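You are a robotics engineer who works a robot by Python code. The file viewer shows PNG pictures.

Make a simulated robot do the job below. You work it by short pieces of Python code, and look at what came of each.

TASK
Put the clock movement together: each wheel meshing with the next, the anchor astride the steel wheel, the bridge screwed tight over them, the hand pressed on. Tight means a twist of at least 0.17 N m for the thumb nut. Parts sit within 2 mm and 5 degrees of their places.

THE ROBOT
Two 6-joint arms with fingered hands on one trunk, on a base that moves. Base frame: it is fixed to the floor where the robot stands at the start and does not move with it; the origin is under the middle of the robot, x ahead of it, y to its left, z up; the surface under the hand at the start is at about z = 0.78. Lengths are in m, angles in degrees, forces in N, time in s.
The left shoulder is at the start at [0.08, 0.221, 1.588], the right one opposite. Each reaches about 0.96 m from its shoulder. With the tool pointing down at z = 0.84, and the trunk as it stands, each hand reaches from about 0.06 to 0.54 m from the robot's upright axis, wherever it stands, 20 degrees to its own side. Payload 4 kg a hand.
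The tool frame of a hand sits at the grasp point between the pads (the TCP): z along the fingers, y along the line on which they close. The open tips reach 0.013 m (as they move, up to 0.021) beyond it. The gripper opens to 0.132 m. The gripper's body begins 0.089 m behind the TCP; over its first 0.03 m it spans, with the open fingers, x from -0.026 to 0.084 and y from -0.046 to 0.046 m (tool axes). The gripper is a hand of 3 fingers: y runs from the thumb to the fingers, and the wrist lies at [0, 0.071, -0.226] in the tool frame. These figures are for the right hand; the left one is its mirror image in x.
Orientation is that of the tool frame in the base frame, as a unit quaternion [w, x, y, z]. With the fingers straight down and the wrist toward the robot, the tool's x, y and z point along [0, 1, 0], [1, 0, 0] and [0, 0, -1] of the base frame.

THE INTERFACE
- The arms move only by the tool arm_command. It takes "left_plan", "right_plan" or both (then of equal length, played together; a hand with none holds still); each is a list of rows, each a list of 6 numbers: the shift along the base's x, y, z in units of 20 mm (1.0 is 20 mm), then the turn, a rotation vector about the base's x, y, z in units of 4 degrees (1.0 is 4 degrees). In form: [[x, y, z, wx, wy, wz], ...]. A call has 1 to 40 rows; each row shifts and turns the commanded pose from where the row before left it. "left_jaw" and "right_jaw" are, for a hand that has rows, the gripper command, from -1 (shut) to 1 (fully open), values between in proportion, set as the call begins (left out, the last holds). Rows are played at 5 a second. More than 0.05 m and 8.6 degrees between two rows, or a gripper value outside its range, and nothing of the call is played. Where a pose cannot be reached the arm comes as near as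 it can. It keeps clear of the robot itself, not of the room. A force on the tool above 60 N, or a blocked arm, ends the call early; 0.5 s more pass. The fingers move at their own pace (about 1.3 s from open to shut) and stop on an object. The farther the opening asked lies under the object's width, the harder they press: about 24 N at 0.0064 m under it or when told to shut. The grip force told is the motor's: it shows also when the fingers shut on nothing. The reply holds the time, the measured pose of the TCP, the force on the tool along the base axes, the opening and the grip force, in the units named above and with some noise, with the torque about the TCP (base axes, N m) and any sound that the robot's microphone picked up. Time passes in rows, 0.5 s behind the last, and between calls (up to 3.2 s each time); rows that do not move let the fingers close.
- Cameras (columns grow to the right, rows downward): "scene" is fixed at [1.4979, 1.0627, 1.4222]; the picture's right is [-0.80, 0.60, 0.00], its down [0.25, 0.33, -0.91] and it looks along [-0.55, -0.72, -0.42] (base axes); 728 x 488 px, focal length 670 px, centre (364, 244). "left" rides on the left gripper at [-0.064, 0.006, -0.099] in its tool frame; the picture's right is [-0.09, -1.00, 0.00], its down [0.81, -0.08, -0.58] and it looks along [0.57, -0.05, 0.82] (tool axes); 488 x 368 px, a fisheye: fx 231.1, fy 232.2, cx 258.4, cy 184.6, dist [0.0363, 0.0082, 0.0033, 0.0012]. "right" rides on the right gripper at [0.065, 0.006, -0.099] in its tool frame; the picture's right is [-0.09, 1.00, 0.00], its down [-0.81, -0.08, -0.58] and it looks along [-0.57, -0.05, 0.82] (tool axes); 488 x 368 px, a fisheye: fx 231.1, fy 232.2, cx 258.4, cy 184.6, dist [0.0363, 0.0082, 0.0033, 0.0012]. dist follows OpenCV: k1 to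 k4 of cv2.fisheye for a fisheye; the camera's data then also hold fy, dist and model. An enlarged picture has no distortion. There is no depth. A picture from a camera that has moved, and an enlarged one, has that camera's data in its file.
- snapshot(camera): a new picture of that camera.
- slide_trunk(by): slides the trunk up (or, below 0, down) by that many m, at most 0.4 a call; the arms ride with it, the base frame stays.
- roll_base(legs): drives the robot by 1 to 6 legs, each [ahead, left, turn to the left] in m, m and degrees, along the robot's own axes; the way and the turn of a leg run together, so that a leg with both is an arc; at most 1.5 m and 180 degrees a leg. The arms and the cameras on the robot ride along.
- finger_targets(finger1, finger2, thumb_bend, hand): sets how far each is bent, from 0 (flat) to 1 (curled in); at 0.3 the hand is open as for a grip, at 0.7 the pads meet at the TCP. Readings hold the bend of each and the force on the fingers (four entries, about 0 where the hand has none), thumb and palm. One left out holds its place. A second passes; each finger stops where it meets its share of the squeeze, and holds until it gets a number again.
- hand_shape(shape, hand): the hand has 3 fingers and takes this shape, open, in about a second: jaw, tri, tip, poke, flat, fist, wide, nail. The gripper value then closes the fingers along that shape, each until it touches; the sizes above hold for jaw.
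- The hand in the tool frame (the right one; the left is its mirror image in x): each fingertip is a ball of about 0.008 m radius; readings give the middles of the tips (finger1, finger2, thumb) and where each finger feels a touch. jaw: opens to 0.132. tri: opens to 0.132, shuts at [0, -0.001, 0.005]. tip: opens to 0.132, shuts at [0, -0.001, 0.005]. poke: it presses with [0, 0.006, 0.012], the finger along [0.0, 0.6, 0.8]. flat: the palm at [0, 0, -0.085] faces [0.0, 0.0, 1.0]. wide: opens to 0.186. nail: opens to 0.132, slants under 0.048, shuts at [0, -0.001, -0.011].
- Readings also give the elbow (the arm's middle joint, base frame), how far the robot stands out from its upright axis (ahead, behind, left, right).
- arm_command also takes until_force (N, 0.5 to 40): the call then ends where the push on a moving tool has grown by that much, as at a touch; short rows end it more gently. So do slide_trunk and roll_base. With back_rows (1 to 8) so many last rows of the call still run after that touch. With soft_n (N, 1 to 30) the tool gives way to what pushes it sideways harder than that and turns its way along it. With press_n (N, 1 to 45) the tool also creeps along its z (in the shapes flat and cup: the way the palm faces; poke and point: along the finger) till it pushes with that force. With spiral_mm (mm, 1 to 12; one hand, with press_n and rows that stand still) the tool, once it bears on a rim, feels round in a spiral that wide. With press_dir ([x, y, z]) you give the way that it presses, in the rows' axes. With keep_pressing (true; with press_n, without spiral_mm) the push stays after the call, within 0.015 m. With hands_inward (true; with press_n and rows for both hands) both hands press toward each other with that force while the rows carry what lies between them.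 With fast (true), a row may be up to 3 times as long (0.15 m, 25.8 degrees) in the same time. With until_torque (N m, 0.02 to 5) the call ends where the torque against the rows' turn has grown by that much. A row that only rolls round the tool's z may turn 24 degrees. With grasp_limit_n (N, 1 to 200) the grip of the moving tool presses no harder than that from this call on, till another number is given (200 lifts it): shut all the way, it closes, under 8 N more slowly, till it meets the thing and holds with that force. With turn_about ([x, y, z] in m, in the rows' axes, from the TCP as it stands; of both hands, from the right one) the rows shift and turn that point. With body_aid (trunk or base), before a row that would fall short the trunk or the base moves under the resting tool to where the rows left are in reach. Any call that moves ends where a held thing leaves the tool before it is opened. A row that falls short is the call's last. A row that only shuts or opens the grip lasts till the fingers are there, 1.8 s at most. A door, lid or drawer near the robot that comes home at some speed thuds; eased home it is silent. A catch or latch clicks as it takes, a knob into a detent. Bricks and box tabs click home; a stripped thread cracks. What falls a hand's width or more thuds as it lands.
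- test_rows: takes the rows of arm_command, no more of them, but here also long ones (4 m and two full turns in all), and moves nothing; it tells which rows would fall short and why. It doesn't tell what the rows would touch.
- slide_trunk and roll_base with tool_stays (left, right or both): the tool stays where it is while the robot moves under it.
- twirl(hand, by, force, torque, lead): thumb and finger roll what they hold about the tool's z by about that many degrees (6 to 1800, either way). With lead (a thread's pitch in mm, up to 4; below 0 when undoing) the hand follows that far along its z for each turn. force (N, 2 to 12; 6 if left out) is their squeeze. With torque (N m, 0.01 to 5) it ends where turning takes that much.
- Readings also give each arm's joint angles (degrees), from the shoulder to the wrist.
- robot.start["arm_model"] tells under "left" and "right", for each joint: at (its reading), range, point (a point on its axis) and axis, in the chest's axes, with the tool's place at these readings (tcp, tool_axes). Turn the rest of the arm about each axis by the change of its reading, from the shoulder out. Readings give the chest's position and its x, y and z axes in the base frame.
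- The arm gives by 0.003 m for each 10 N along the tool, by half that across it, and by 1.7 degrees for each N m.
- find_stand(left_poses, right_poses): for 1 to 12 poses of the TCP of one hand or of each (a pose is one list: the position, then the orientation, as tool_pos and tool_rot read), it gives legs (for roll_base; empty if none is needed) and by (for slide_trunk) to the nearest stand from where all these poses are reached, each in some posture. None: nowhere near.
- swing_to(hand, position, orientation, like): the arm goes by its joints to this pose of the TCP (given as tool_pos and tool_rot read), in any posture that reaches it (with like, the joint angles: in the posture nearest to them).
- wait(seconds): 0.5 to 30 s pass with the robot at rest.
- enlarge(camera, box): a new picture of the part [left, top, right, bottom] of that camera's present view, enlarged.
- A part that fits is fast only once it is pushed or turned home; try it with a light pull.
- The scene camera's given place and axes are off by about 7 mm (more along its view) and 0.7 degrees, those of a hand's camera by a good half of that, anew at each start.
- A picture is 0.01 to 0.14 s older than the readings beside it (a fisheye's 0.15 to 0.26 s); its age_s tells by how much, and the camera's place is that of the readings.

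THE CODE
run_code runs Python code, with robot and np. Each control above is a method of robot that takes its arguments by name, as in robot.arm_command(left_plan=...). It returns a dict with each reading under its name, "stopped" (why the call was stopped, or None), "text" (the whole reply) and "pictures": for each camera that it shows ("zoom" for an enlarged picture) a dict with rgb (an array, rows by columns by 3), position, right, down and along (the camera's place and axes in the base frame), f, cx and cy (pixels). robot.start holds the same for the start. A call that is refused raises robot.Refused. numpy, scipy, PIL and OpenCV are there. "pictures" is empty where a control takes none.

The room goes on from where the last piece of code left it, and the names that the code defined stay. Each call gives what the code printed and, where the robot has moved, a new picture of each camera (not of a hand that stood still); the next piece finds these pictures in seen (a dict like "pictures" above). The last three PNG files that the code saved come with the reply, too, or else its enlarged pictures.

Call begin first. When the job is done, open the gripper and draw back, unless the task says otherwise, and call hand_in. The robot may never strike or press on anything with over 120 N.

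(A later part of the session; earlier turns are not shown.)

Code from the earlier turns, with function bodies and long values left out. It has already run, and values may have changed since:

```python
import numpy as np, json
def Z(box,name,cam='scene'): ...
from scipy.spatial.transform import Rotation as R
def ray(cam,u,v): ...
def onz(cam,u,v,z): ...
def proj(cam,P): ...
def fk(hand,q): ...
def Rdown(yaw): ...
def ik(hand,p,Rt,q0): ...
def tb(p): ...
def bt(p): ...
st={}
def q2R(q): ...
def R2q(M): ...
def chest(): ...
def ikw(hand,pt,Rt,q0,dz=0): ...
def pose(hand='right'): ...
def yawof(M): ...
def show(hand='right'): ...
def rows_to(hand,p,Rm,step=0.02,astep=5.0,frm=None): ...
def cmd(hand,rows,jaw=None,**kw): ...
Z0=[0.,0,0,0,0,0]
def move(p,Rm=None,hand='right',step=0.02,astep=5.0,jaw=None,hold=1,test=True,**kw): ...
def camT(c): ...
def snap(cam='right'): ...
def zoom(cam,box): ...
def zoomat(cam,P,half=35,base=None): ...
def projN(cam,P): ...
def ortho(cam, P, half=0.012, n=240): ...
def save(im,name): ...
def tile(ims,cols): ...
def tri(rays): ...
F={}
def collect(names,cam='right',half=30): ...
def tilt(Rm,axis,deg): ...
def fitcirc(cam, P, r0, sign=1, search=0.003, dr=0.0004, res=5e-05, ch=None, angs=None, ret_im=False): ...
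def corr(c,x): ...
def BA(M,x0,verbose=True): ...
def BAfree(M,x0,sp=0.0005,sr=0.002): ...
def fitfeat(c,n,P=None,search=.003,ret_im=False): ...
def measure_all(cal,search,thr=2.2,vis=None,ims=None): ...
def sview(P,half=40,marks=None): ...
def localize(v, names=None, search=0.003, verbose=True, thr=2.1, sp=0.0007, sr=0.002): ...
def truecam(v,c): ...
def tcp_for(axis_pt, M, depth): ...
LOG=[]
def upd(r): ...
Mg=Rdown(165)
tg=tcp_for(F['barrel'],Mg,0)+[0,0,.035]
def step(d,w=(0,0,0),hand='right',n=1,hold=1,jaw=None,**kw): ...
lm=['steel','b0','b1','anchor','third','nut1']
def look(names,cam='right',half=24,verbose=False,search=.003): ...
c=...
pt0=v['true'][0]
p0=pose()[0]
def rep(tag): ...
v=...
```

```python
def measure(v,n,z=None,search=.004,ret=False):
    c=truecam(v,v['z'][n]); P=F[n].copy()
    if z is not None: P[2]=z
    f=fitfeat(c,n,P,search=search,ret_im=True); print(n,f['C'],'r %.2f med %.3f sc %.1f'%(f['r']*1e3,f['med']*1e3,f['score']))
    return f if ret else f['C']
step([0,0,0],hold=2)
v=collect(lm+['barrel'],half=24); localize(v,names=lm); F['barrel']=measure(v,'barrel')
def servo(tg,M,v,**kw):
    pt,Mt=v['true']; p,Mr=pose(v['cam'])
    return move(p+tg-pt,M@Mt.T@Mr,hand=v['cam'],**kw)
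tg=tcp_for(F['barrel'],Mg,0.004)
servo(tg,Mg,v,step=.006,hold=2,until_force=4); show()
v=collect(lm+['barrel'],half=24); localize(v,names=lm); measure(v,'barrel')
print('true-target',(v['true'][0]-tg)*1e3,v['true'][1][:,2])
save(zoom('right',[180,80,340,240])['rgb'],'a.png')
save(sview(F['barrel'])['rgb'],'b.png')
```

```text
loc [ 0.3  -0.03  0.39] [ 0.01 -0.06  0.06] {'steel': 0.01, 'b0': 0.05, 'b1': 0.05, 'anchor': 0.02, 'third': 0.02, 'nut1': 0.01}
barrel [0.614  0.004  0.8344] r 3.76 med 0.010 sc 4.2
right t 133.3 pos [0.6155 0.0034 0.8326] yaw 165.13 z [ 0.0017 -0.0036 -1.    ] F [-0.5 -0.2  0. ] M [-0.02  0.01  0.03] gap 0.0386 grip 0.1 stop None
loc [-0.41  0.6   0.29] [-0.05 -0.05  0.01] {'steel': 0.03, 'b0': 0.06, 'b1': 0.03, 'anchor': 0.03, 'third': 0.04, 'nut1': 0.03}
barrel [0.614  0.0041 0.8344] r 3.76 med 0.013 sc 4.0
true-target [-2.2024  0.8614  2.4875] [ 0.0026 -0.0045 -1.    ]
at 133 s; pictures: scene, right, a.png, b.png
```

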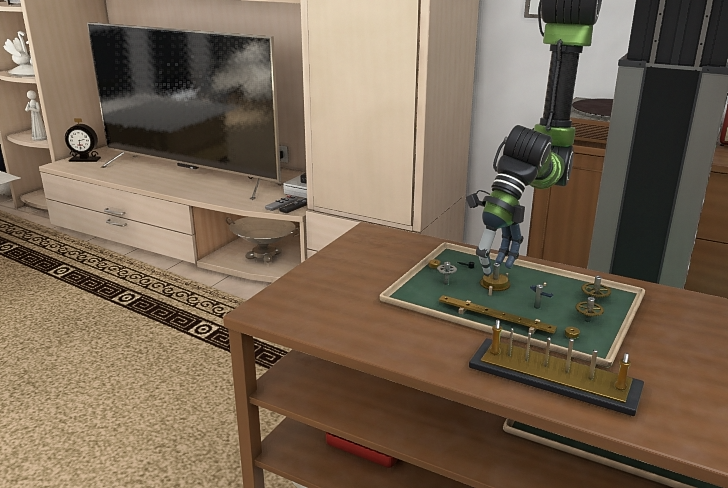

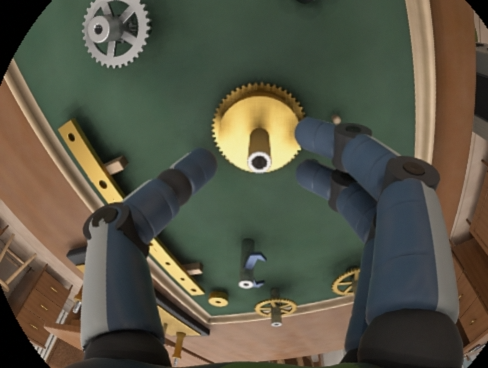

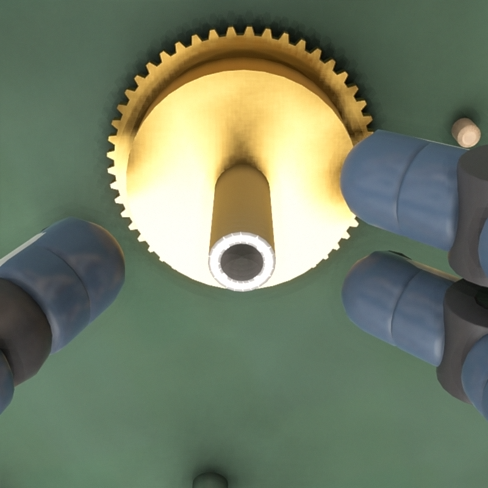

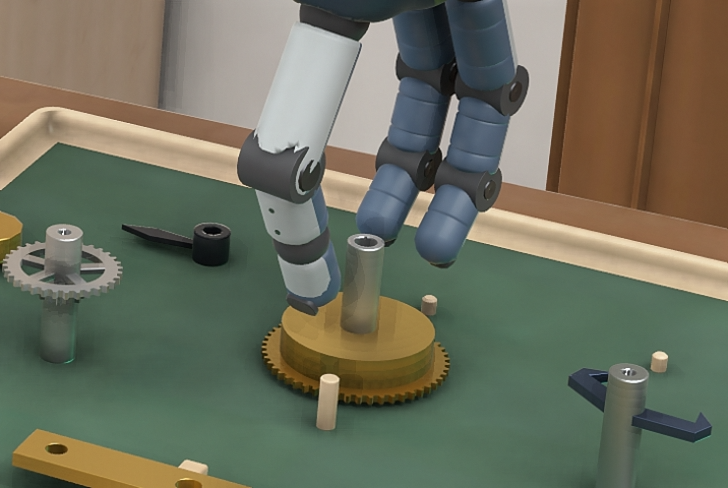

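```python
class Est: pass
E=Est(); E.p=None; E.M=None; E.w=0
def est_reset(): E.p=None; E.w=0
def est_add(v):
    pt,Mt=v['true']
    if E.p is None: E.p=pt.copy(); E.M=Mt.copy(); E.w=1; return
    E.w=min(E.w+1,8); E.p=E.p+(pt-E.p)/E.w
    E.M=R.from_rotvec(R.from_matrix(Mt@E.M.T).as_rotvec()/E.w).as_matrix()@E.M
def est_move(tg,M=None,step=.01,astep=4,jig=0.0,hold=2,hand='right',jaw=None,**kw):
    M=E.M if M is None else M
    rows=rows_to(hand,tg,M,step,astep,frm=(E.p,E.M))
    if jig: rows=[[0,0,jig/.02,0,0,0]]+rows+[[0,0,-jig/.02,0,0,0]]
    if len(rows)>4:
        t=robot.test_rows(**{hand+'_plan':rows}); assert 'every row is in reach' in t['text'],t['text']
    r=cmd(hand,rows+[Z0]*hold,jaw,**kw)
    d=np.linalg.norm(tg-E.p); E.p=np.array(tg,float); E.M=M.copy()
    if d>.06: E.w=min(E.w,1)
    if r['stopped']: print('STOPPED',r['stopped']); est_reset()
    return r
def settle(tg,M,names,tol=.0004,tolz=.001,tries=14,hand='right',v=None,jig=.002):
    for i in range(tries):
        if v is None or i: 
            v=look(names,cam=hand); est_add(v)
        e=v['true'][0]-tg; a=np.degrees(R.from_matrix(v['true'][1]@M.T).as_rotvec())
        print(' try',i,'err',(e*1e3).round(2),'ang',a.round(2),'mean err',((E.p-tg)*1e3).round(2))
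        if np.hypot(e[0],e[1])<tol and abs(e[2])<tolz: return v
        if i<tries-1: est_move(tg,M,jig=jig,hand=hand)
    print('not settled'); return v
est_reset(); est_add(v)
lm4=['steel','b1','anchor','third']
v=settle(tg,Mg,lm4,v=v,tol=.0005,tolz=.0015)
save(zoom('right',[180,80,340,240])['rgb'],'a.png')
```

```text
try 0 err [-2.2   0.86  2.49] ang [-0.26 -0.15  0.14] mean err [-2.2   0.86  2.49]
 try 1 err [ 2.14  0.34 -1.48] ang [ 0.29 -0.01 -0.24] mean err [ 1.07  0.17 -0.74]
 try 2 err [ 2.12 -0.08 -1.15] ang [ 0.35 -0.04 -0.24] mean err [ 0.71 -0.03 -0.38]
 try 3 err [-0.37  1.29  1.54] ang [ 0.31  0.09 -0.32] mean err [-0.09  0.32  0.39]
 try 4 err [ 0.86 -1.83  1.34] ang [0.22 0.11 0.12] mean err [ 0.17 -0.37  0.27]
 try 5 err [-2.52 -0.61  0.64] ang [0.28 0.16 0.16] mean err [-0.42 -0.1   0.11]
 try 6 err [-2.49 -0.54  0.45] ang [0.29 0.16 0.16] mean err [-0.36 -0.08  0.06]
 try 7 err [-0.13 -0.18 -1.66] ang [-0.5  -0.13  0.19] mean err [-0.02 -0.02 -0.21]
 try 8 err [-0.33 -0.23 -1.77] ang [-0.49 -0.13  0.21] mean err [-0.04 -0.03 -0.22]
 try 9 err [-0.14  1.4  -0.56] ang [-0.43 -0.05  0.17] mean err [-0.02  0.18 -0.07]
 try 10 err [ 1.4   0.4  -2.22] ang [-0.39 -0.18  0.19] mean err [ 0.18  0.05 -0.28]
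 try 11 err [ 1.32 -0.2  -1.58] ang [-0.4  -0.1   0.15] mean err [ 0.17 -0.03 -0.2 ]
 try 12 err [-0.17  1.46  1.28] ang [ 0.17 -0.11 -0.06] mean err [-0.02  0.18  0.16]
 try 13 err [-0.07  1.68 -0.77] ang [ 0.11 -0.06 -0.05] mean err [-0.01  0.21 -0.1 ]
not settled
at 148 s; pictures: scene, a.png
```

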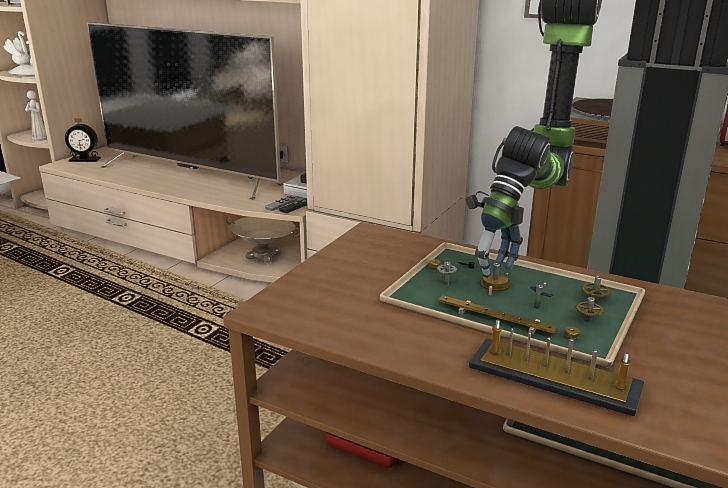

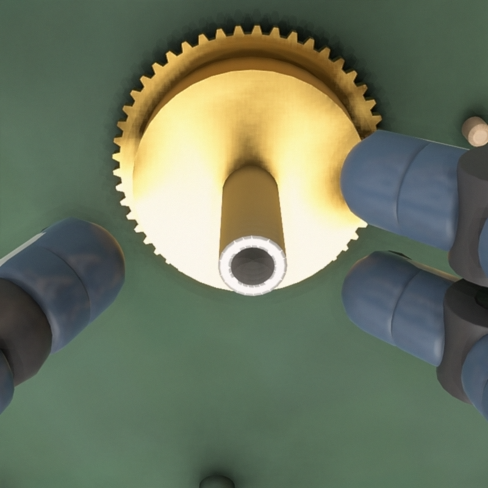

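```python
def fkT(hand='right'):
    c,Rc=chest(); p,M,_=fk(hand,st[hand+'_joint angles']); return tb(c+Rc@p)
step([0,0,25],hold=2,n=2)
v=look(lm4); pt0=v['true'][0]; M00=v['true'][1]; p0=pose()[0]; f0=fkT(); c=np.zeros(3)
def rep(tag):
    v=look(lm4); print(tag,st['time'],'cmd',c.round(1),'| true-cmd',((v['true'][0]-pt0)*1e3-c).round(1),'read-cmd',((pose()[0]-p0)*1e3-c).round(1),'fk-cmd',((fkT()-f0)*1e3-c).round(1),'ang',np.degrees(R.from_matrix(v['true'][1]@M00.T).as_rotvec()).round(2),st['right_joint angles']); return v
for i in range(3):
    upd(robot.wait(seconds=2)); rep('wait')
for i in range(12):
    d=np.array([.25,0,0]); step(d,hold=2); c+=d; rep('a')
for i in range(8):
    d=np.array([0,0,-.5]); step(d,hold=2); c+=d; v=rep('z')
save(v['base']['rgb'],'a.png')
```

```text
wait 150.9 cmd [0. 0. 0.] | true-cmd [-0.2 -0.1  0.9] read-cmd [-0.1  0.   0.1] fk-cmd [-0.5  0.  -0. ] ang [ 0.01  0.05 -0.01] [-4.2, 1.7, 0.0, 119.2, -12.4, -82.7, -163.0]
wait 152.9 cmd [0. 0. 0.] | true-cmd [-0.2 -0.1  0.9] read-cmd [-0.1  0.   0.1] fk-cmd [0.4 0.1 0.7] ang [ 0.01  0.05 -0.  ] [-4.2, 1.8, 0.0, 119.2, -12.4, -82.7, -163.0]
wait 154.9 cmd [0. 0. 0.] | true-cmd [-0.2 -0.1  0.9] read-cmd [-0.1  0.   0.1] fk-cmd [0.3 0.1 0.7] ang [0.02 0.05 0.  ] [-4.2, 1.8, 0.0, 119.2, -12.4, -82.7, -163.0]
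a 155.5 cmd [0.2 0.  0. ] | true-cmd [0.3 0.9 0.3] read-cmd [-0.3  0.   0.5] fk-cmd [-0.3  0.1  0.6] ang [-0.02  0.11  0.02] [-4.2, 1.8, 0.0, 119.2, -12.4, -82.8, -163.0]
a 156.2 cmd [0.5 0.  0. ] | true-cmd [0.2 0.3 1.2] read-cmd [-0.1  0.9  0.1] fk-cmd [-0.1  1.   1.3] ang [0.02 0.03 0.02] [-4.4, 1.9, 0.0, 119.2, -12.6, -82.9, -162.9]
a 156.9 cmd [0.8 0.  0. ] | true-cmd [ 1.   1.5 -0.3] read-cmd [1.1 1.6 1.1] fk-cmd [0.4 0.5 2. ] ang [-0.21  0.07  0.03] [-4.3, 2.0, 0.0, 119.2, -12.5, -82.9, -163.0]
a 157.6 cmd [1. 0. 0.] | true-cmd [1.1 0.8 0.1] read-cmd [0.9 1.5 1.2] fk-cmd [-0.  -0.2  1.4] ang [-0.22  0.07  0.01] [-4.2, 2.0, 0.0, 119.1, -12.5, -82.9, -163.0]
a 158.3 cmd [1.2 0.  0. ] | true-cmd [0.8 0.9 0. ] read-cmd [0.6 1.5 1.1] fk-cmd [-0.3  0.5  1.4] ang [-0.23  0.08  0.01] [-4.3, 2.0, 0.0, 119.1, -12.5, -82.9, -163.0]
a 159.0 cmd [1.5 0.  0. ] | true-cmd [0.6 0.9 0.1] read-cmd [0.4 1.5 1.2] fk-cmd [-0.5 -0.2  1.4] ang [-0.23  0.07  0.01] [-4.2, 2.0, 0.0, 119.1, -12.5, -82.9, -163.0]
a 159.7 cmd [1.8 0.  0. ] | true-cmd [0.3 0.9 0.1] read-cmd [0.1 1.5 1.2] fk-cmd [-0.8 -0.2  1.4] ang [-0.23  0.07  0.01] [-4.2, 2.0, 0.0, 119.1, -12.5, -82.9, -163.0]
a 160.4 cmd [2. 0. 0.] | true-cmd [0.2 2.6 1.4] read-cmd [-0.1  2.1  2.3] fk-cmd [-0.8  0.6  1.3] ang [-0.1   0.   -0.01] [-4.3, 2.1, 0.0, 119.0, -12.5, -83.0, -163.0]
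a 161.1 cmd [2.2 0.  0. ] | true-cmd [0.  2.6 1.4] read-cmd [-0.3  2.1  2.4] fk-cmd [-0.2  0.6  2.1] ang [-0.09  0.01 -0.01] [-4.3, 2.2, 0.0, 119.0, -12.5, -83.0, -163.0]
a 161.8 cmd [2.5 0.  0. ] | true-cmd [-0.2  2.6  1.1] read-cmd [-0.5  2.1  1.9] fk-cmd [-0.8  0.7  1.4] ang [-0.1   0.01 -0.01] [-4.3, 2.1, 0.0, 119.0, -12.5, -82.9, -162.9]
a 162.5 cmd [2.8 0.  0. ] | true-cmd [0.1 0.2 2.7] read-cmd [0.6 1.4 1.9] fk-cmd [0.3 1.6 2.3] ang [-0.06  0.06  0.  ] [-4.4, 2.3, 0.0, 118.9, -12.5, -82.9, -162.9]
a 163.2 cmd [3. 0. 0.] | true-cmd [0.6 0.5 3. ] read-cmd [0.5 1.5 2. ] fk-cmd [0.1 1.6 2.3] ang [-0.06  0.07  0.  ] [-4.4, 2.3, 0.0, 118.9, -12.5, -82.9, -162.9]
z 163.9 cmd [ 3.   0.  -0.5] | true-cmd [0.6 0.5 3.5] read-cmd [0.5 1.5 2.5] fk-cmd [0.1 1.6 2.8] ang [-0.06  0.07  0.  ] [-4.4, 2.3, 0.0, 118.9, -12.5, -82.9, -162.9]
z 164.6 cmd [ 3.  0. -1.] | true-cmd [0.7 0.5 3.5] read-cmd [0.6 1.4 2.4] fk-cmd [0.3 1.6 2.7] ang [-0.06  0.06  0.  ] [-4.4, 2.3, 0.0, 118.8, -12.5, -82.8, -162.9]
z 165.4 cmd [ 3.   0.  -1.5] | true-cmd [0.1 1.9 4.1] read-cmd [-0.6  1.6  2.6] fk-cmd [-0.8  0.7  1.9] ang [-0.05 -0.02  0.02] [-4.3, 2.1, 0.0, 118.8, -12.5, -82.7, -162.9]
z 166.0 cmd [ 3.  0. -2.] | true-cmd [0.4 2.2 4.1] read-cmd [-0.5  1.7  3.1] fk-cmd [-0.8  0.7  2.4] ang [-0.06  0.    0.01] [-4.3, 2.1, 0.0, 118.8, -12.5, -82.7, -162.9]
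z 166.7 cmd [ 3.   0.  -2.5] | true-cmd [0.5 2.2 4.3] read-cmd [-0.4  1.7  3.1] fk-cmd [-0.6  0.7  2.3] ang [-0.17 -0.05  0.01] [-4.3, 2.1, 0.0, 118.7, -12.5, -82.6, -162.9]
z 167.4 cmd [ 3.  0. -3.] | true-cmd [-0.2  1.   2.6] read-cmd [-0.6  1.7  1.6] fk-cmd [-0.3  0.9  2.3] ang [-0.09  0.14  0.13] [-4.3, 2.1, 0.0, 118.6, -12.5, -82.5, -162.8]
z 168.1 cmd [ 3.   0.  -3.5] | true-cmd [0.4 0.9 1.8] read-cmd [-0.   1.5  0.9] fk-cmd [-0.7  0.8  2.1] ang [-0.12  0.14  0.11] [-4.3, 2.0, 0.0, 118.6, -12.5, -82.4, -162.8]
z 168.8 cmd [ 3.  0. -4.] | true-cmd [1.4 1.6 1.3] read-cmd [0.1 1.5 0.9] fk-cmd [-0.5  0.9  2.1] ang [-0.06  0.17  0.01] [-4.3, 2.0, 0.0, 118.5, -12.5, -82.3, -162.8]
at 169 s; pictures: scene, right, a.png
```

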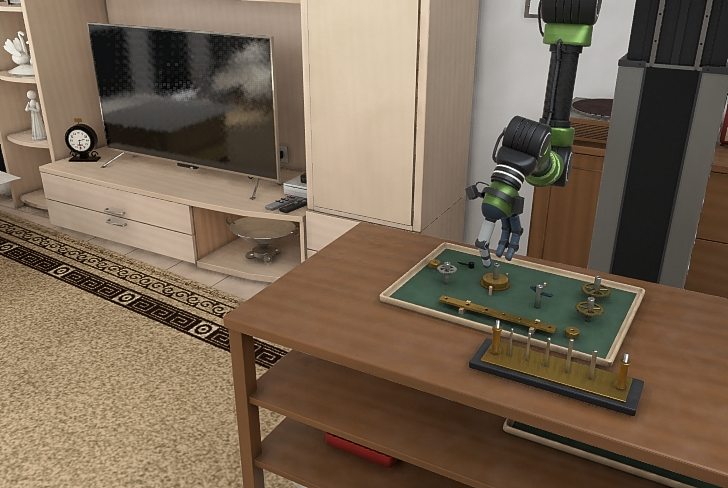

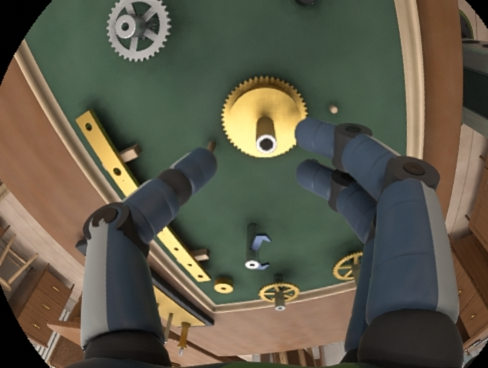

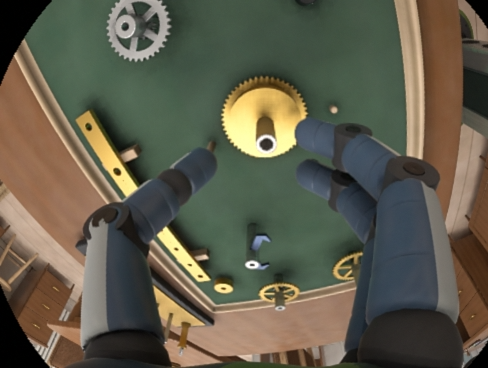

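```python
est_reset(); est_add(v)
est_move(tg,Mg,step=.006)
v=settle(tg,Mg,lm4,tol=.0009,tolz=.002,tries=10)
r=cmd('right',[Z0]*6,jaw=-0.72); print(r['right_finger_gap'],r['right_fingertips'],r['right_finger forces'])
r=cmd('right',[Z0]*10,jaw=-1,grasp_limit_n=12); show(); print(r['right_fingertips'],r['right_finger forces'],r.get('right_mean force'))
v=collect(lm4+['barrel'],half=24); localize(v,names=lm4); C=measure(v,'barrel'); pt,Mt=v['true']; print('top in tool',Mt.T@(C-pt)*1e3)
zz=truecam(v,zoom('right',[180,80,340,240])); save(zz['rgb'],'a.png')
save(sview(F['barrel'])['rgb'],'b.png')
```

```text
try 0 err [-2.13 -1.4   2.33] ang [ 0.15 -0.12 -0.13] mean err [-1.07 -0.7   1.17]
 try 1 err [-1.12  1.2  -1.18] ang [ 0.13 -0.07 -0.12] mean err [-0.37  0.4  -0.39]
 try 2 err [-1.04  0.33 -0.08] ang [ 0.04 -0.15 -0.04] mean err [-0.26  0.08 -0.02]
 try 3 err [ 0.36  1.37 -0.51] ang [ 0.12 -0.03 -0.01] mean err [ 0.07  0.27 -0.1 ]
 try 4 err [ 0.31  1.36 -0.18] ang [ 0.06 -0.02 -0.05] mean err [ 0.05  0.23 -0.03]
 try 5 err [0.43 1.36 0.04] ang [ 0.05 -0.01 -0.04] mean err [0.06 0.19 0.01]
 try 6 err [ 0.27  1.17 -0.57] ang [ 0.11 -0.04 -0.02] mean err [ 0.03  0.15 -0.07]
 try 7 err [-0.86 -0.79  1.94] ang [ 0.11 -0.11 -0.13] mean err [-0.11 -0.1   0.24]
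 try 8 err [-0.09 -0.6   0.57] ang [ 0.11 -0.2   0.38] mean err [-0.01 -0.07  0.07]
0.0189 [[0.0115, 0.0171, 0.005], [-0.0124, 0.0172, 0.0048], [0.0004, -0.0183, 0.0043]] [0.0, 0.1, 0.0, 0.0, 0.0, 0.0]
right t 184.3 pos [0.6161 0.0015 0.8298] yaw 165.29 z [-0.0009  0.0018 -1.    ] F [ 0.8 -0.2 -0.7] M [ 0.   -0.02 -0.02] gap 0.0003 grip 8.7 stop None
[[0.0116, 0.0023, 0.0029], [-0.0121, 0.0049, 0.0044], [0.0001, -0.0046, 0.0022]] [3.6, 4.6, 0.1, 0.0, 3.0, 0.0] [0.11, 0.05, -0.02]
loc [ 1.3   0.68 -0.21] [ 0.01 -0.24  0.1 ] {'steel': 0.04, 'b1': 0.04, 'anchor': 0.01, 'third': 0.02}
barrel [0.6159 0.0026 0.8344] r 3.62 med 0.125 sc 1.2
top in tool [-0.0487  1.4774 -4.8154]
at 184 s; pictures: scene, right, a.png, b.png
```

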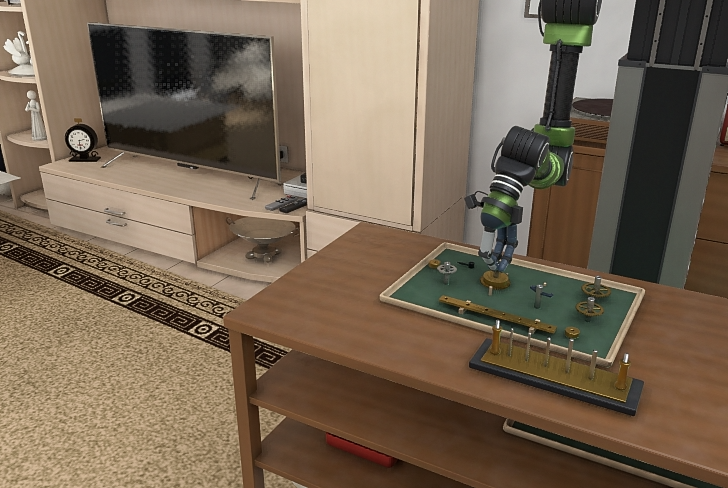

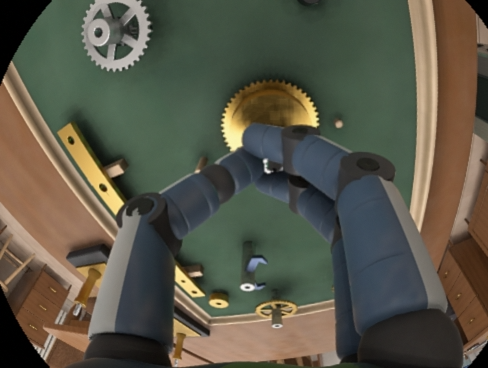

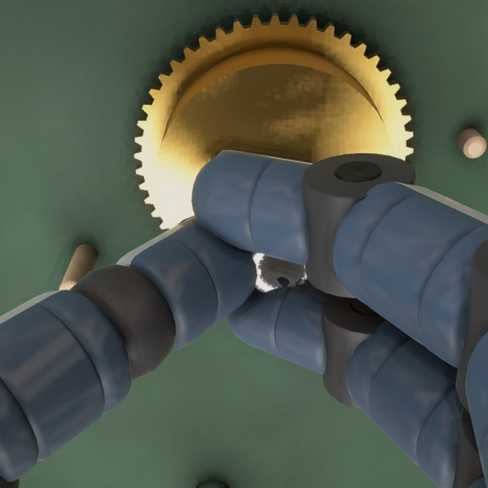

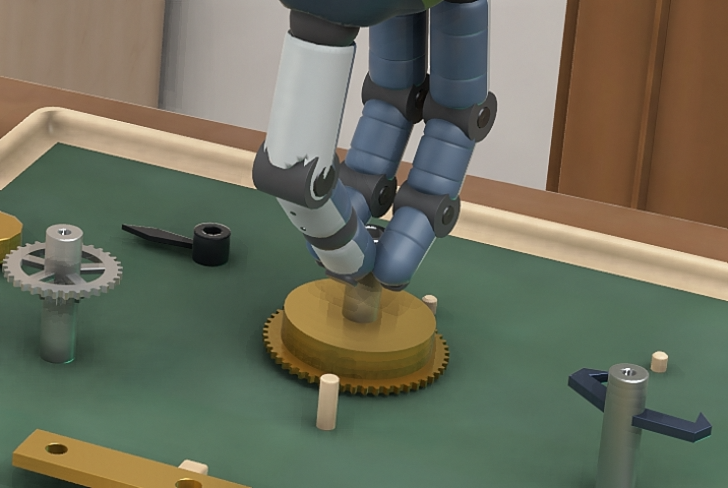

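```python
print(LOG[-1].split('right_tool_pos')[1])
ims=[zoom('right',[235,130,305,200])['rgb'],sview(F['barrel'],25)['rgb']]
for j in(-0.93,-0.86,-0.8,-0.7):
    r=cmd('right',[Z0]*4,jaw=j); print(j,r['right_finger_gap'],r['right_grasp_force'],r['right_fingertips'],r['right_finger forces'])
    ims.append(zoom('right',[180,70,340,230])['rgb'])
save(tile(ims[:2],2),'a.png'); save(tile(ims[2:],2),'b.png')
v=collect(lm4+['barrel'],half=24); localize(v,names=lm4); C=measure(v,'barrel',search=.007); pt,Mt=v['true']; print('top in tool',Mt.T@(C-pt)*1e3)
```

```text
: [0.5613, 0.2539, 0.8298]
right_tool_rot: [0.0, 0.763, -0.646, -0.001]
right_wrist_force: [0.8, 0.1, -0.7]
right_mean force: [0.11, 0.05, -0.02]
right_moment: [0.01, -0.02, -0.02]
right_finger_gap: 0.0003
right_grasp_force: 8.7
right_shape: jaw
right_bend: [0.73, 0.71, 0.74]
right_finger forces: [3.6, 4.6, 0.1, 0.0, 3.0, 0.0]
right_fingertips: [[0.0116, 0.0023, 0.0029], [-0.0121, 0.0049, 0.0044], [0.0001, -0.0046, 0.0022]]
right_touch: [[0.0048, 0.0076, -0.0006], [-0.0064, 0.0087, 0.0013], [-0.0002, 0.0031, 0.0015]]
right_joint angles: [-4.0, 0.3, 0.0, 116.8, -12.2, -78.8, -162.8]
right_elbow: [0.2084, 0.0885, 0.9372]
right joints allow a turn about the tool's z of: [70.0, 0.0]
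trunk travel left (down, up): [-0.56, 0.28]
robot x, y, heading: [0.0068, 0.2334, 24.5]
stands out: [0.643, 0.29, 0.476, 0.3]
chest position: [0.0106, 0.2381, 1.3099]
chest axes: [[0.9107, 0.4131, -0.0023], [-0.4131, 0.9107, -0.0005], [0.0019, 0.0014, 1.0]]
-0.93 0.0056 0.1 [[0.0116, 0.0108, 0.0045], [-0.0128, 0.0114, 0.0057], [-0.0001, -0.0113, 0.0044]] [4.6, 4.3, 0.0, 0.1, 0.1, 0.0]
-0.86 0.0098 0.1 [[0.0117, 0.0136, 0.0057], [-0.011, 0.0129, 0.0041], [-0.0001, -0.014, 0.0039]] [4.4, 4.4, 0.1, 0.1, 0.1, 0.1]
-0.8 0.0134 0.0 [[0.0114, 0.015, 0.0051], [-0.0116, 0.0156, 0.0048], [-0.0009, -0.0144, 0.0039]] [4.2, 4.2, 0.0, 0.0, 0.0, 0.0]
-0.7 0.0191 0.1 [[0.0118, 0.0185, 0.0059], [-0.0124, 0.018, 0.0057], [0.0001, -0.0185, 0.0039]] [4.1, 4.0, 0.0, 0.0, 0.1, 0.0]
loc [ 1.39  0.72 -0.29] [ 0.01 -0.25  0.09] {'steel': 0.03, 'b1': 0.03, 'anchor': 0.02, 'third': 0.01}
barrel [0.6175 0.0028 0.8344] r 3.32 med 0.171 sc 0.9
top in tool [ 0.5255  0.1243 -4.6957]
at 191 s; pictures: scene, right, a.png, b.png
```

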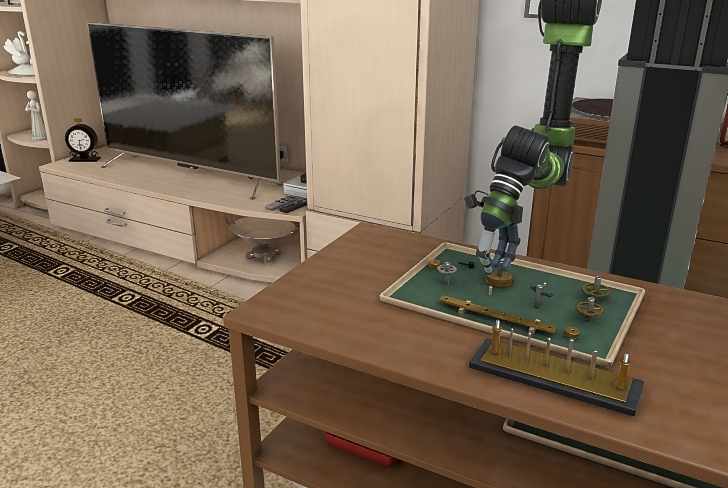

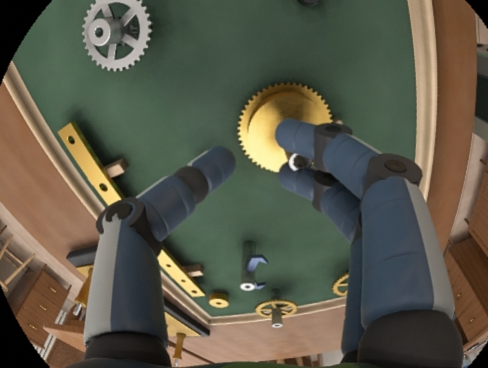

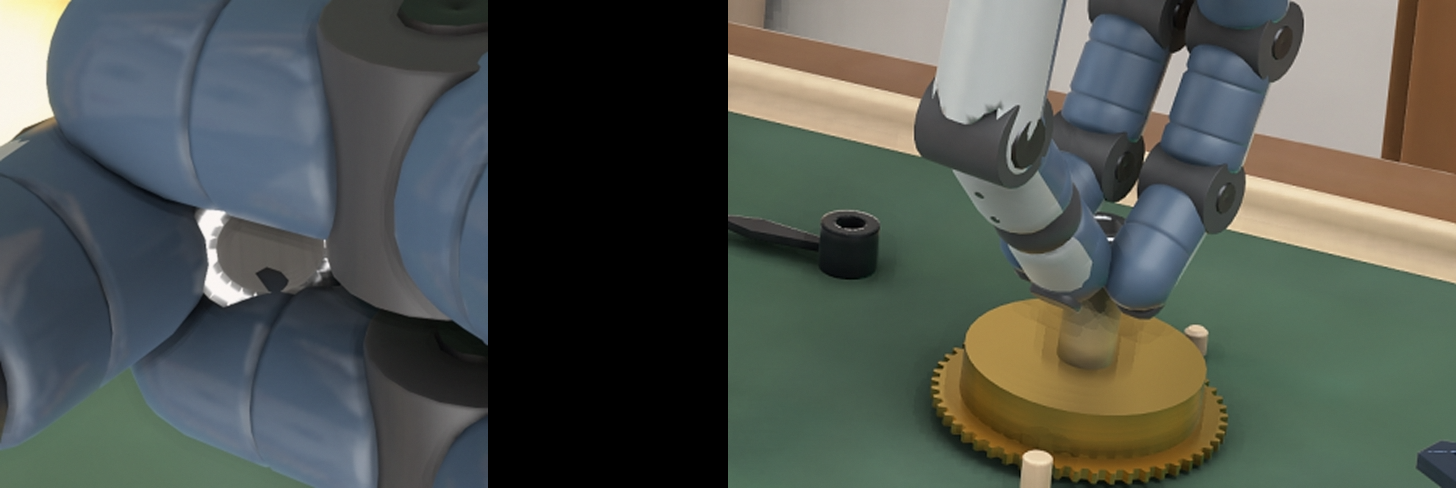

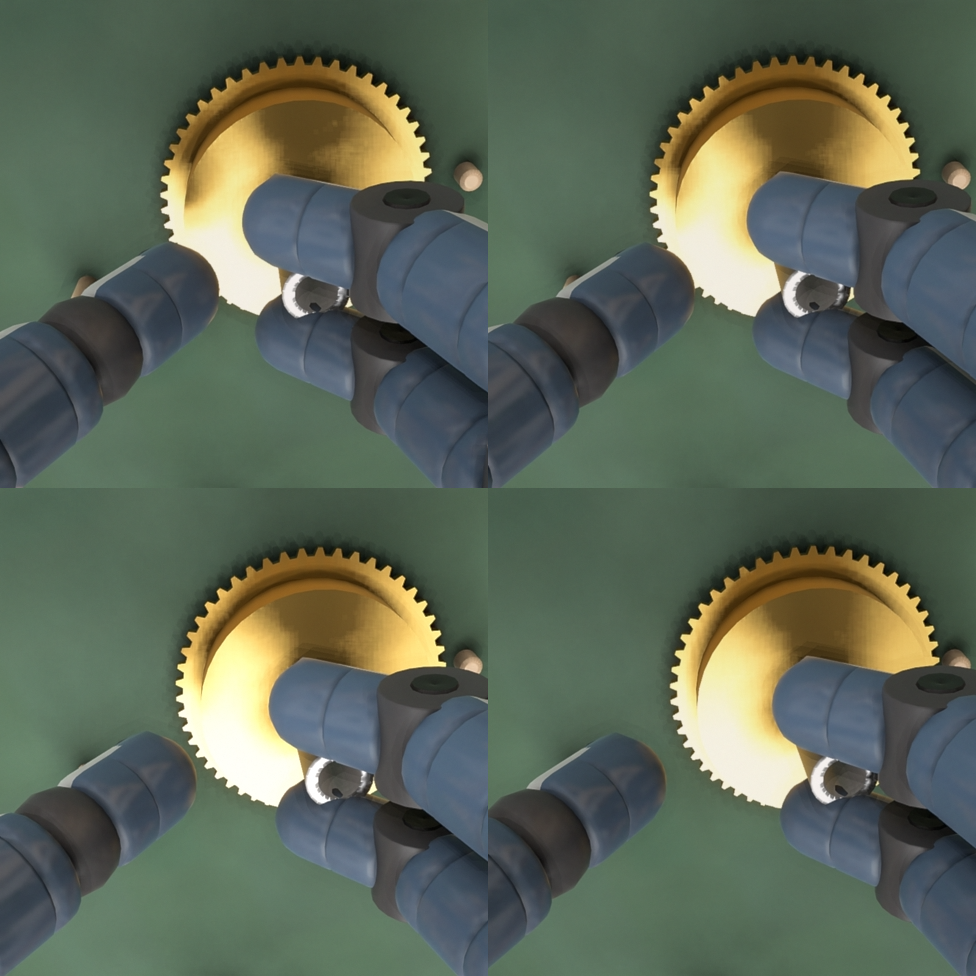

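```python
print(st['right_bend'],st.get('right_touch'))
ims=[]
for a,b in((0.655,0.625),(0.67,0.61),(0.685,0.59)):
    r=upd(robot.finger_targets(finger1=a,finger2=b,hand='right')); print(r['right_bend'],r['right_fingertips'],r['right_finger forces'],r.get('right_touch'),r['right_wrist_force'])
    ims.append(zoom('right',[200,70,360,230])['rgb'])
    if max(r['right_finger forces'][:2])<.4: break
save(tile(ims,3),'a.png'); save(sview(F['barrel'],30)['rgb'],'b.png')
```

```text
[0.64, 0.64, 0.64] [[0.0059, 0.0211, 0.0025], [-0.0059, 0.0219, 0.0018], None]
[0.66, 0.61, 0.64] [[0.0122, 0.0143, 0.0046], [-0.0131, 0.0221, 0.0048], [0.0001, -0.0185, 0.0039]] [3.0, 3.1, 0.0, 0.0, 0.1, 0.0] [[0.0064, 0.0232, -0.0001], [-0.0062, 0.0221, 0.0037], None] [0.2, -0.2, 0.3]
[0.69, 0.6, 0.64] [[0.0128, 0.0102, 0.0051], [-0.0124, 0.0241, 0.0062], [0.0001, -0.0185, 0.0039]] [1.3, 1.4, 0.0, 0.0, 0.1, 0.1] [[0.0052, 0.0182, -0.0003], [-0.0053, 0.0216, 0.006], None] [0.8, 0.2, 0.1]
[0.67, 0.6, 0.64] [[0.0121, 0.0126, 0.0052], [-0.0124, 0.0241, 0.0062], [0.0001, -0.0185, 0.0039]] [1.9, 2.2, 0.0, 0.0, 0.0, 0.0] [[0.0046, 0.02, 0.0003], [-0.0051, 0.0221, 0.0055], None] [0.1, -0.3, 0.4]
at 193 s; pictures: scene, a.png, b.png
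```

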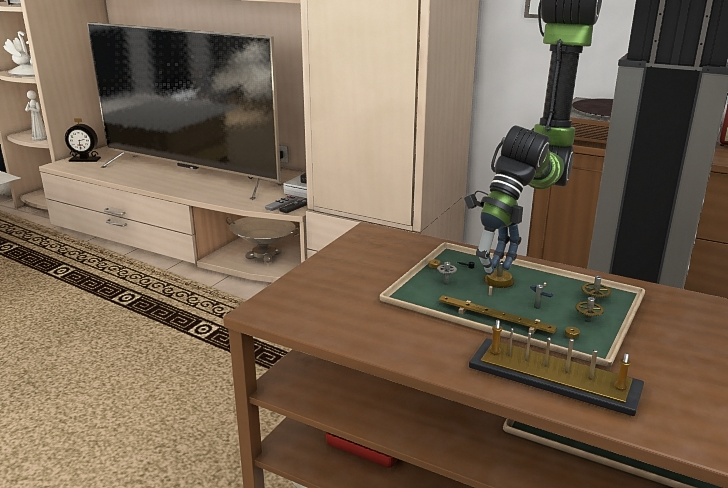

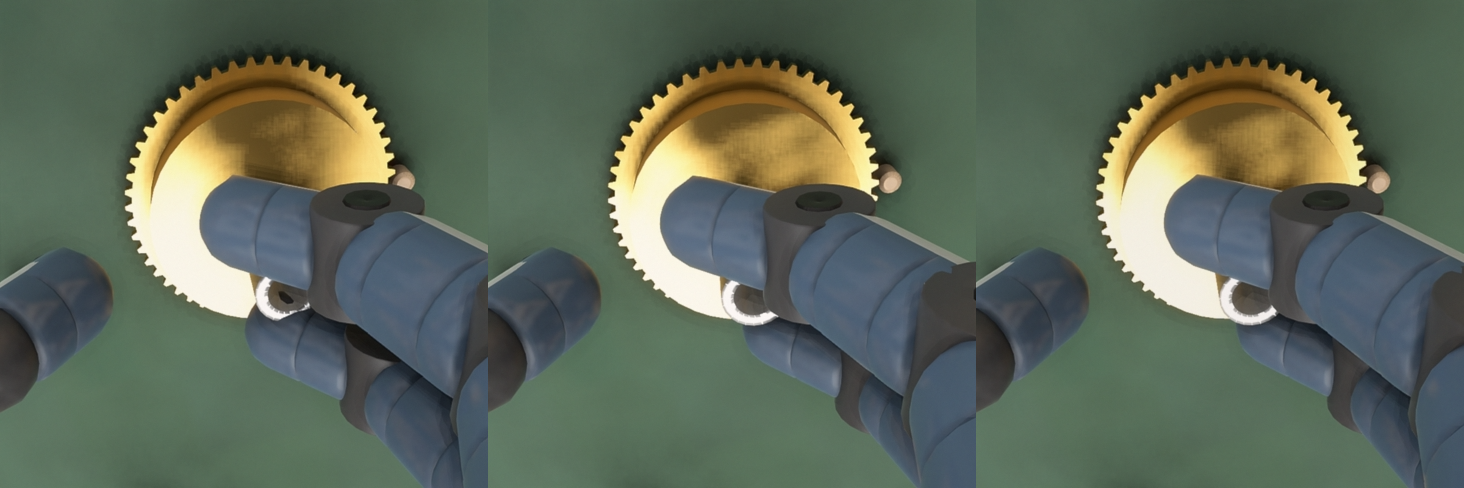

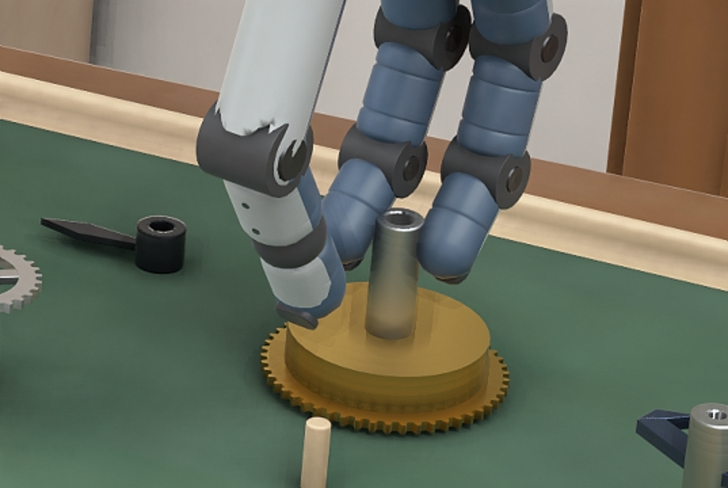

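```python
ims=[]
for a,b in((0.71,0.565),(0.72,0.54)):
    r=upd(robot.finger_targets(finger1=a,finger2=b,hand='right')); print(r['right_bend'],r['right_fingertips'],r['right_finger forces'],r.get('right_touch'),r['right_wrist_force'])
    ims.append(zoom('right',[200,70,360,230])['rgb'])
    if max(r['right_finger forces'][:2])<.4: break
save(tile(ims,3),'a.png'); save(sview(F['barrel'],30)['rgb'],'b.png')
```

```text
[0.71, 0.56, 0.64] [[0.0119, 0.0054, 0.0039], [-0.0123, 0.0301, 0.0049], [0.0001, -0.0185, 0.0039]] [0.1, 0.0, 0.1, 0.0, 0.0, 0.0] None [1.0, -0.1, 0.2]
at 194 s; pictures: scene, right, a.png, b.png
```

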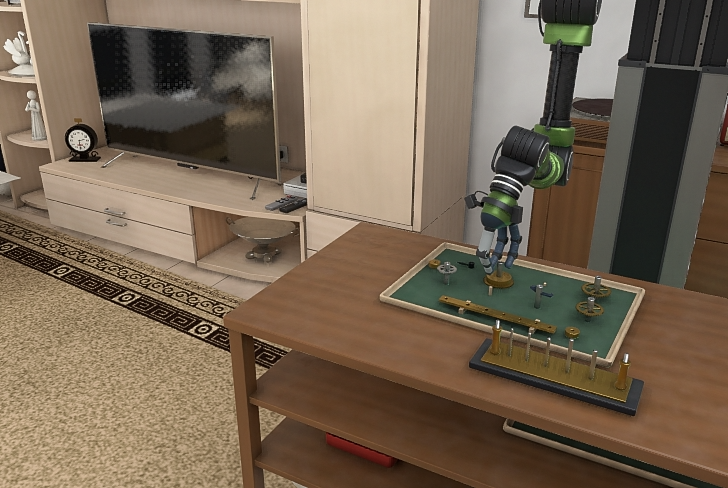

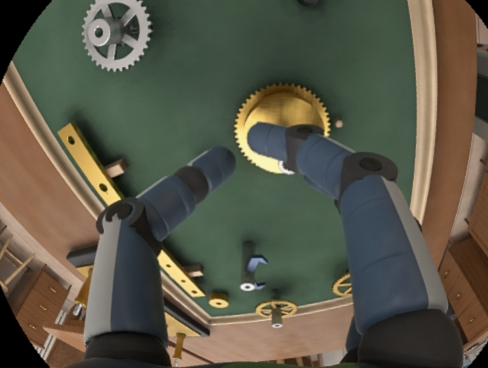

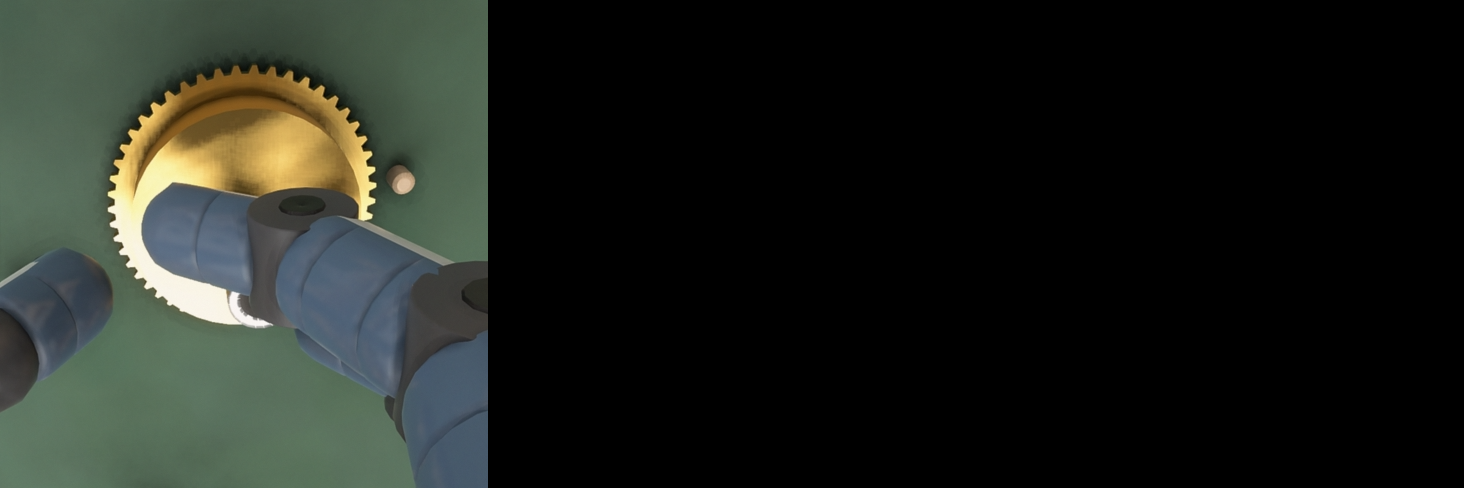

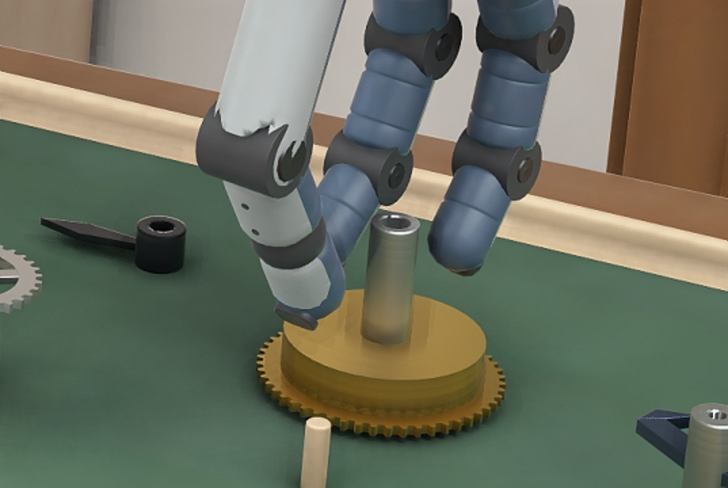

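```python
step([-.6,-2.2,0],hold=1); step([0,0,28],n=4,hold=1)
r=cmd('right',[Z0]*5,jaw=-0.5,grasp_limit_n=200)
v=collect(lm4,half=24); localize(v,names=lm4); est_reset(); est_add(v)
F['barrel']=np.array([.602,.0085,.8344]); v['z']['barrel']=zoomat('right',F['barrel'],30,v['base'])
f=measure(v,'barrel',search=.007,ret=True); F['barrel']=f['C']
save(tile([f['im'],v['z']['barrel']['rgb']],2),'a.png')
```

```text
loc [-0.06  0.73  0.41] [ 0.02 -0.14  0.01] {'steel': 0.02, 'b1': 0.02, 'anchor': 0.02, 'third': 0.01}
barrel [0.6004 0.0066 0.8344] r 3.78 med 0.042 sc 2.6
at 198 s; pictures: scene, right, a.png
```

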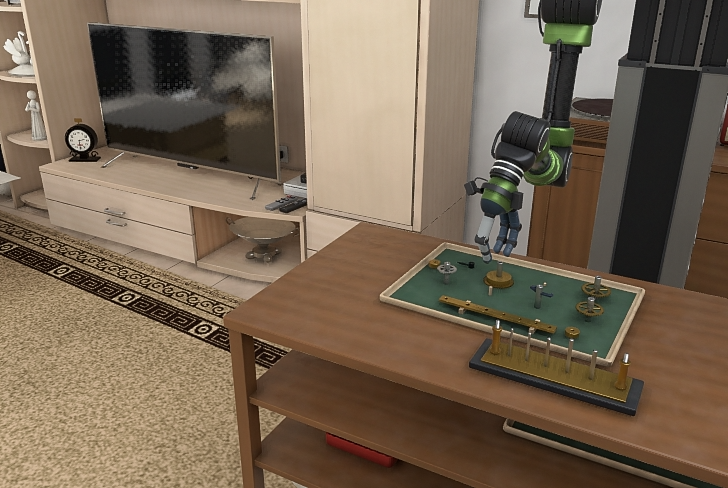

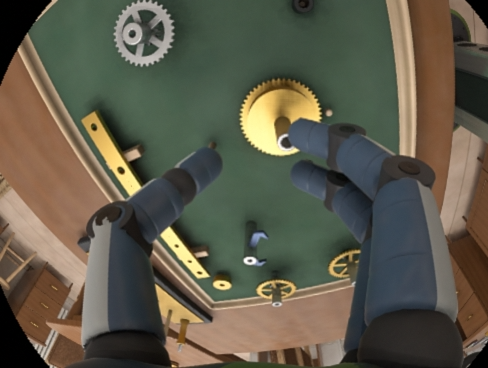

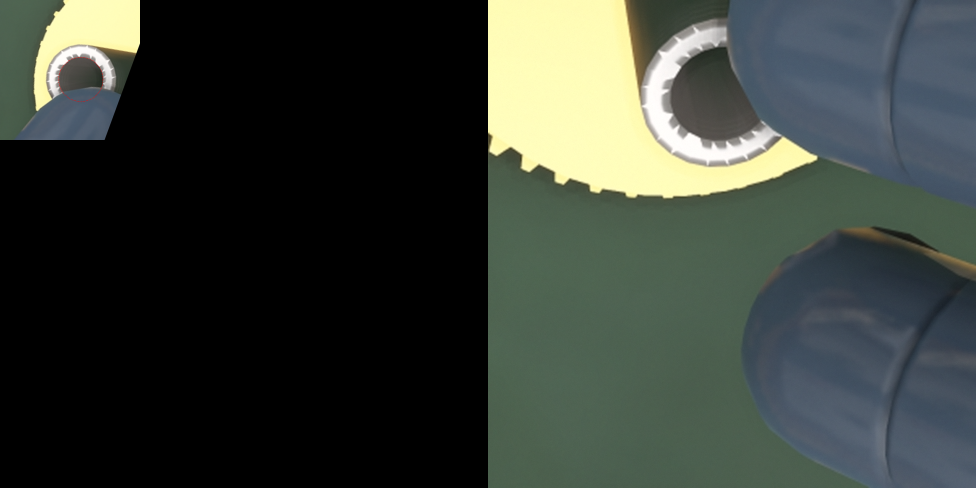

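```python
def tcp_for(axis_pt,M,depth,y=0.004): return np.array(axis_pt)-M@np.array([0,y,-depth])
tg=tcp_for(F['barrel'],Mg,0.004)
est_move(tg+[0,0,.025],Mg); est_move(tg,Mg,step=.006)
v=settle(tg,Mg,lm4,tol=.0008,tolz=.002,tries=12)
def fing(): print('gap',st['right_finger_gap'],'grip',st['right_grasp_force'],'tips',(np.array(st['right_fingertips'])*1e3).round(1).tolist(),'F',st['right_finger forces'],'touch',[None if t is None else (np.array(t)*1e3).round(1).tolist() for t in st.get('right_touch') or []])
r=cmd('right',[Z0]*4,jaw=-0.78); fing()
r=cmd('right',[Z0]*10,jaw=-1,grasp_limit_n=3); fing()
v=collect(lm4+['barrel'],half=24); localize(v,names=lm4); C=measure(v,'barrel'); pt,Mt=v['true']; print('top in tool',Mt.T@(C-pt)*1e3)
upd(robot.wait(seconds=5)); fing()
zz=truecam(v,zoom('right',[180,70,340,230])); save(zz['rgb'],'a.png')
save(sview(F['barrel'],30)['rgb'],'b.png')
```

```text
try 0 err [-1.69  0.14  1.64] ang [-0.43 -0.03 -0.09] mean err [-0.85  0.07  0.82]
 try 1 err [-0.66  1.23  1.16] ang [-0.16  0.14 -0.23] mean err [-0.22  0.41  0.39]
 try 2 err [ 0.26 -0.36  0.49] ang [-0.09  0.2  -0.24] mean err [ 0.07 -0.09  0.12]
gap 0.0148 grip 0.0 tips [[12.1, 15.1, 4.6], [-11.1, 14.6, 4.5], [-0.5, -15.5, 4.0]] F [0.1, 0.1, 0.1, 0.0, 0.0, 0.1] touch [[4.6, 20.0, 0.3], [-5.1, 22.1, 5.5], None]
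gap 0.0001 grip 3.0 tips [[11.8, 8.8, 5.0], [-11.5, 7.0, 5.3], [0.4, -9.2, 4.0]] F [2.4, 1.5, 0.0, 0.0, 2.9, 0.0] touch [[5.8, 6.2, 4.7], [-5.2, 5.5, 4.9], [0.4, -2.1, 3.7]]
loc [ 1.17  0.11 -0.54] [-0.08 -0.16  0.02] {'steel': 0.01, 'b1': 0.02, 'anchor': 0.02, 'third': 0.0}
barrel [0.5987 0.0057 0.8344] r 3.81 med 0.025 sc 4.4
top in tool [ 0.8957  5.4086 -3.8173]
gap 0.0008 grip 3.2 tips [[11.8, 8.8, 5.0], [-11.5, 7.0, 5.3], [0.4, -9.2, 4.0]] F [2.0, 1.5, 0.1, 0.0, 2.6, 0.0] touch [[5.1, 5.8, 4.5], [-4.6, 4.2, 5.4], [1.5, -2.2, 3.8]]
at 212 s; pictures: scene, right, a.png, b.png
```

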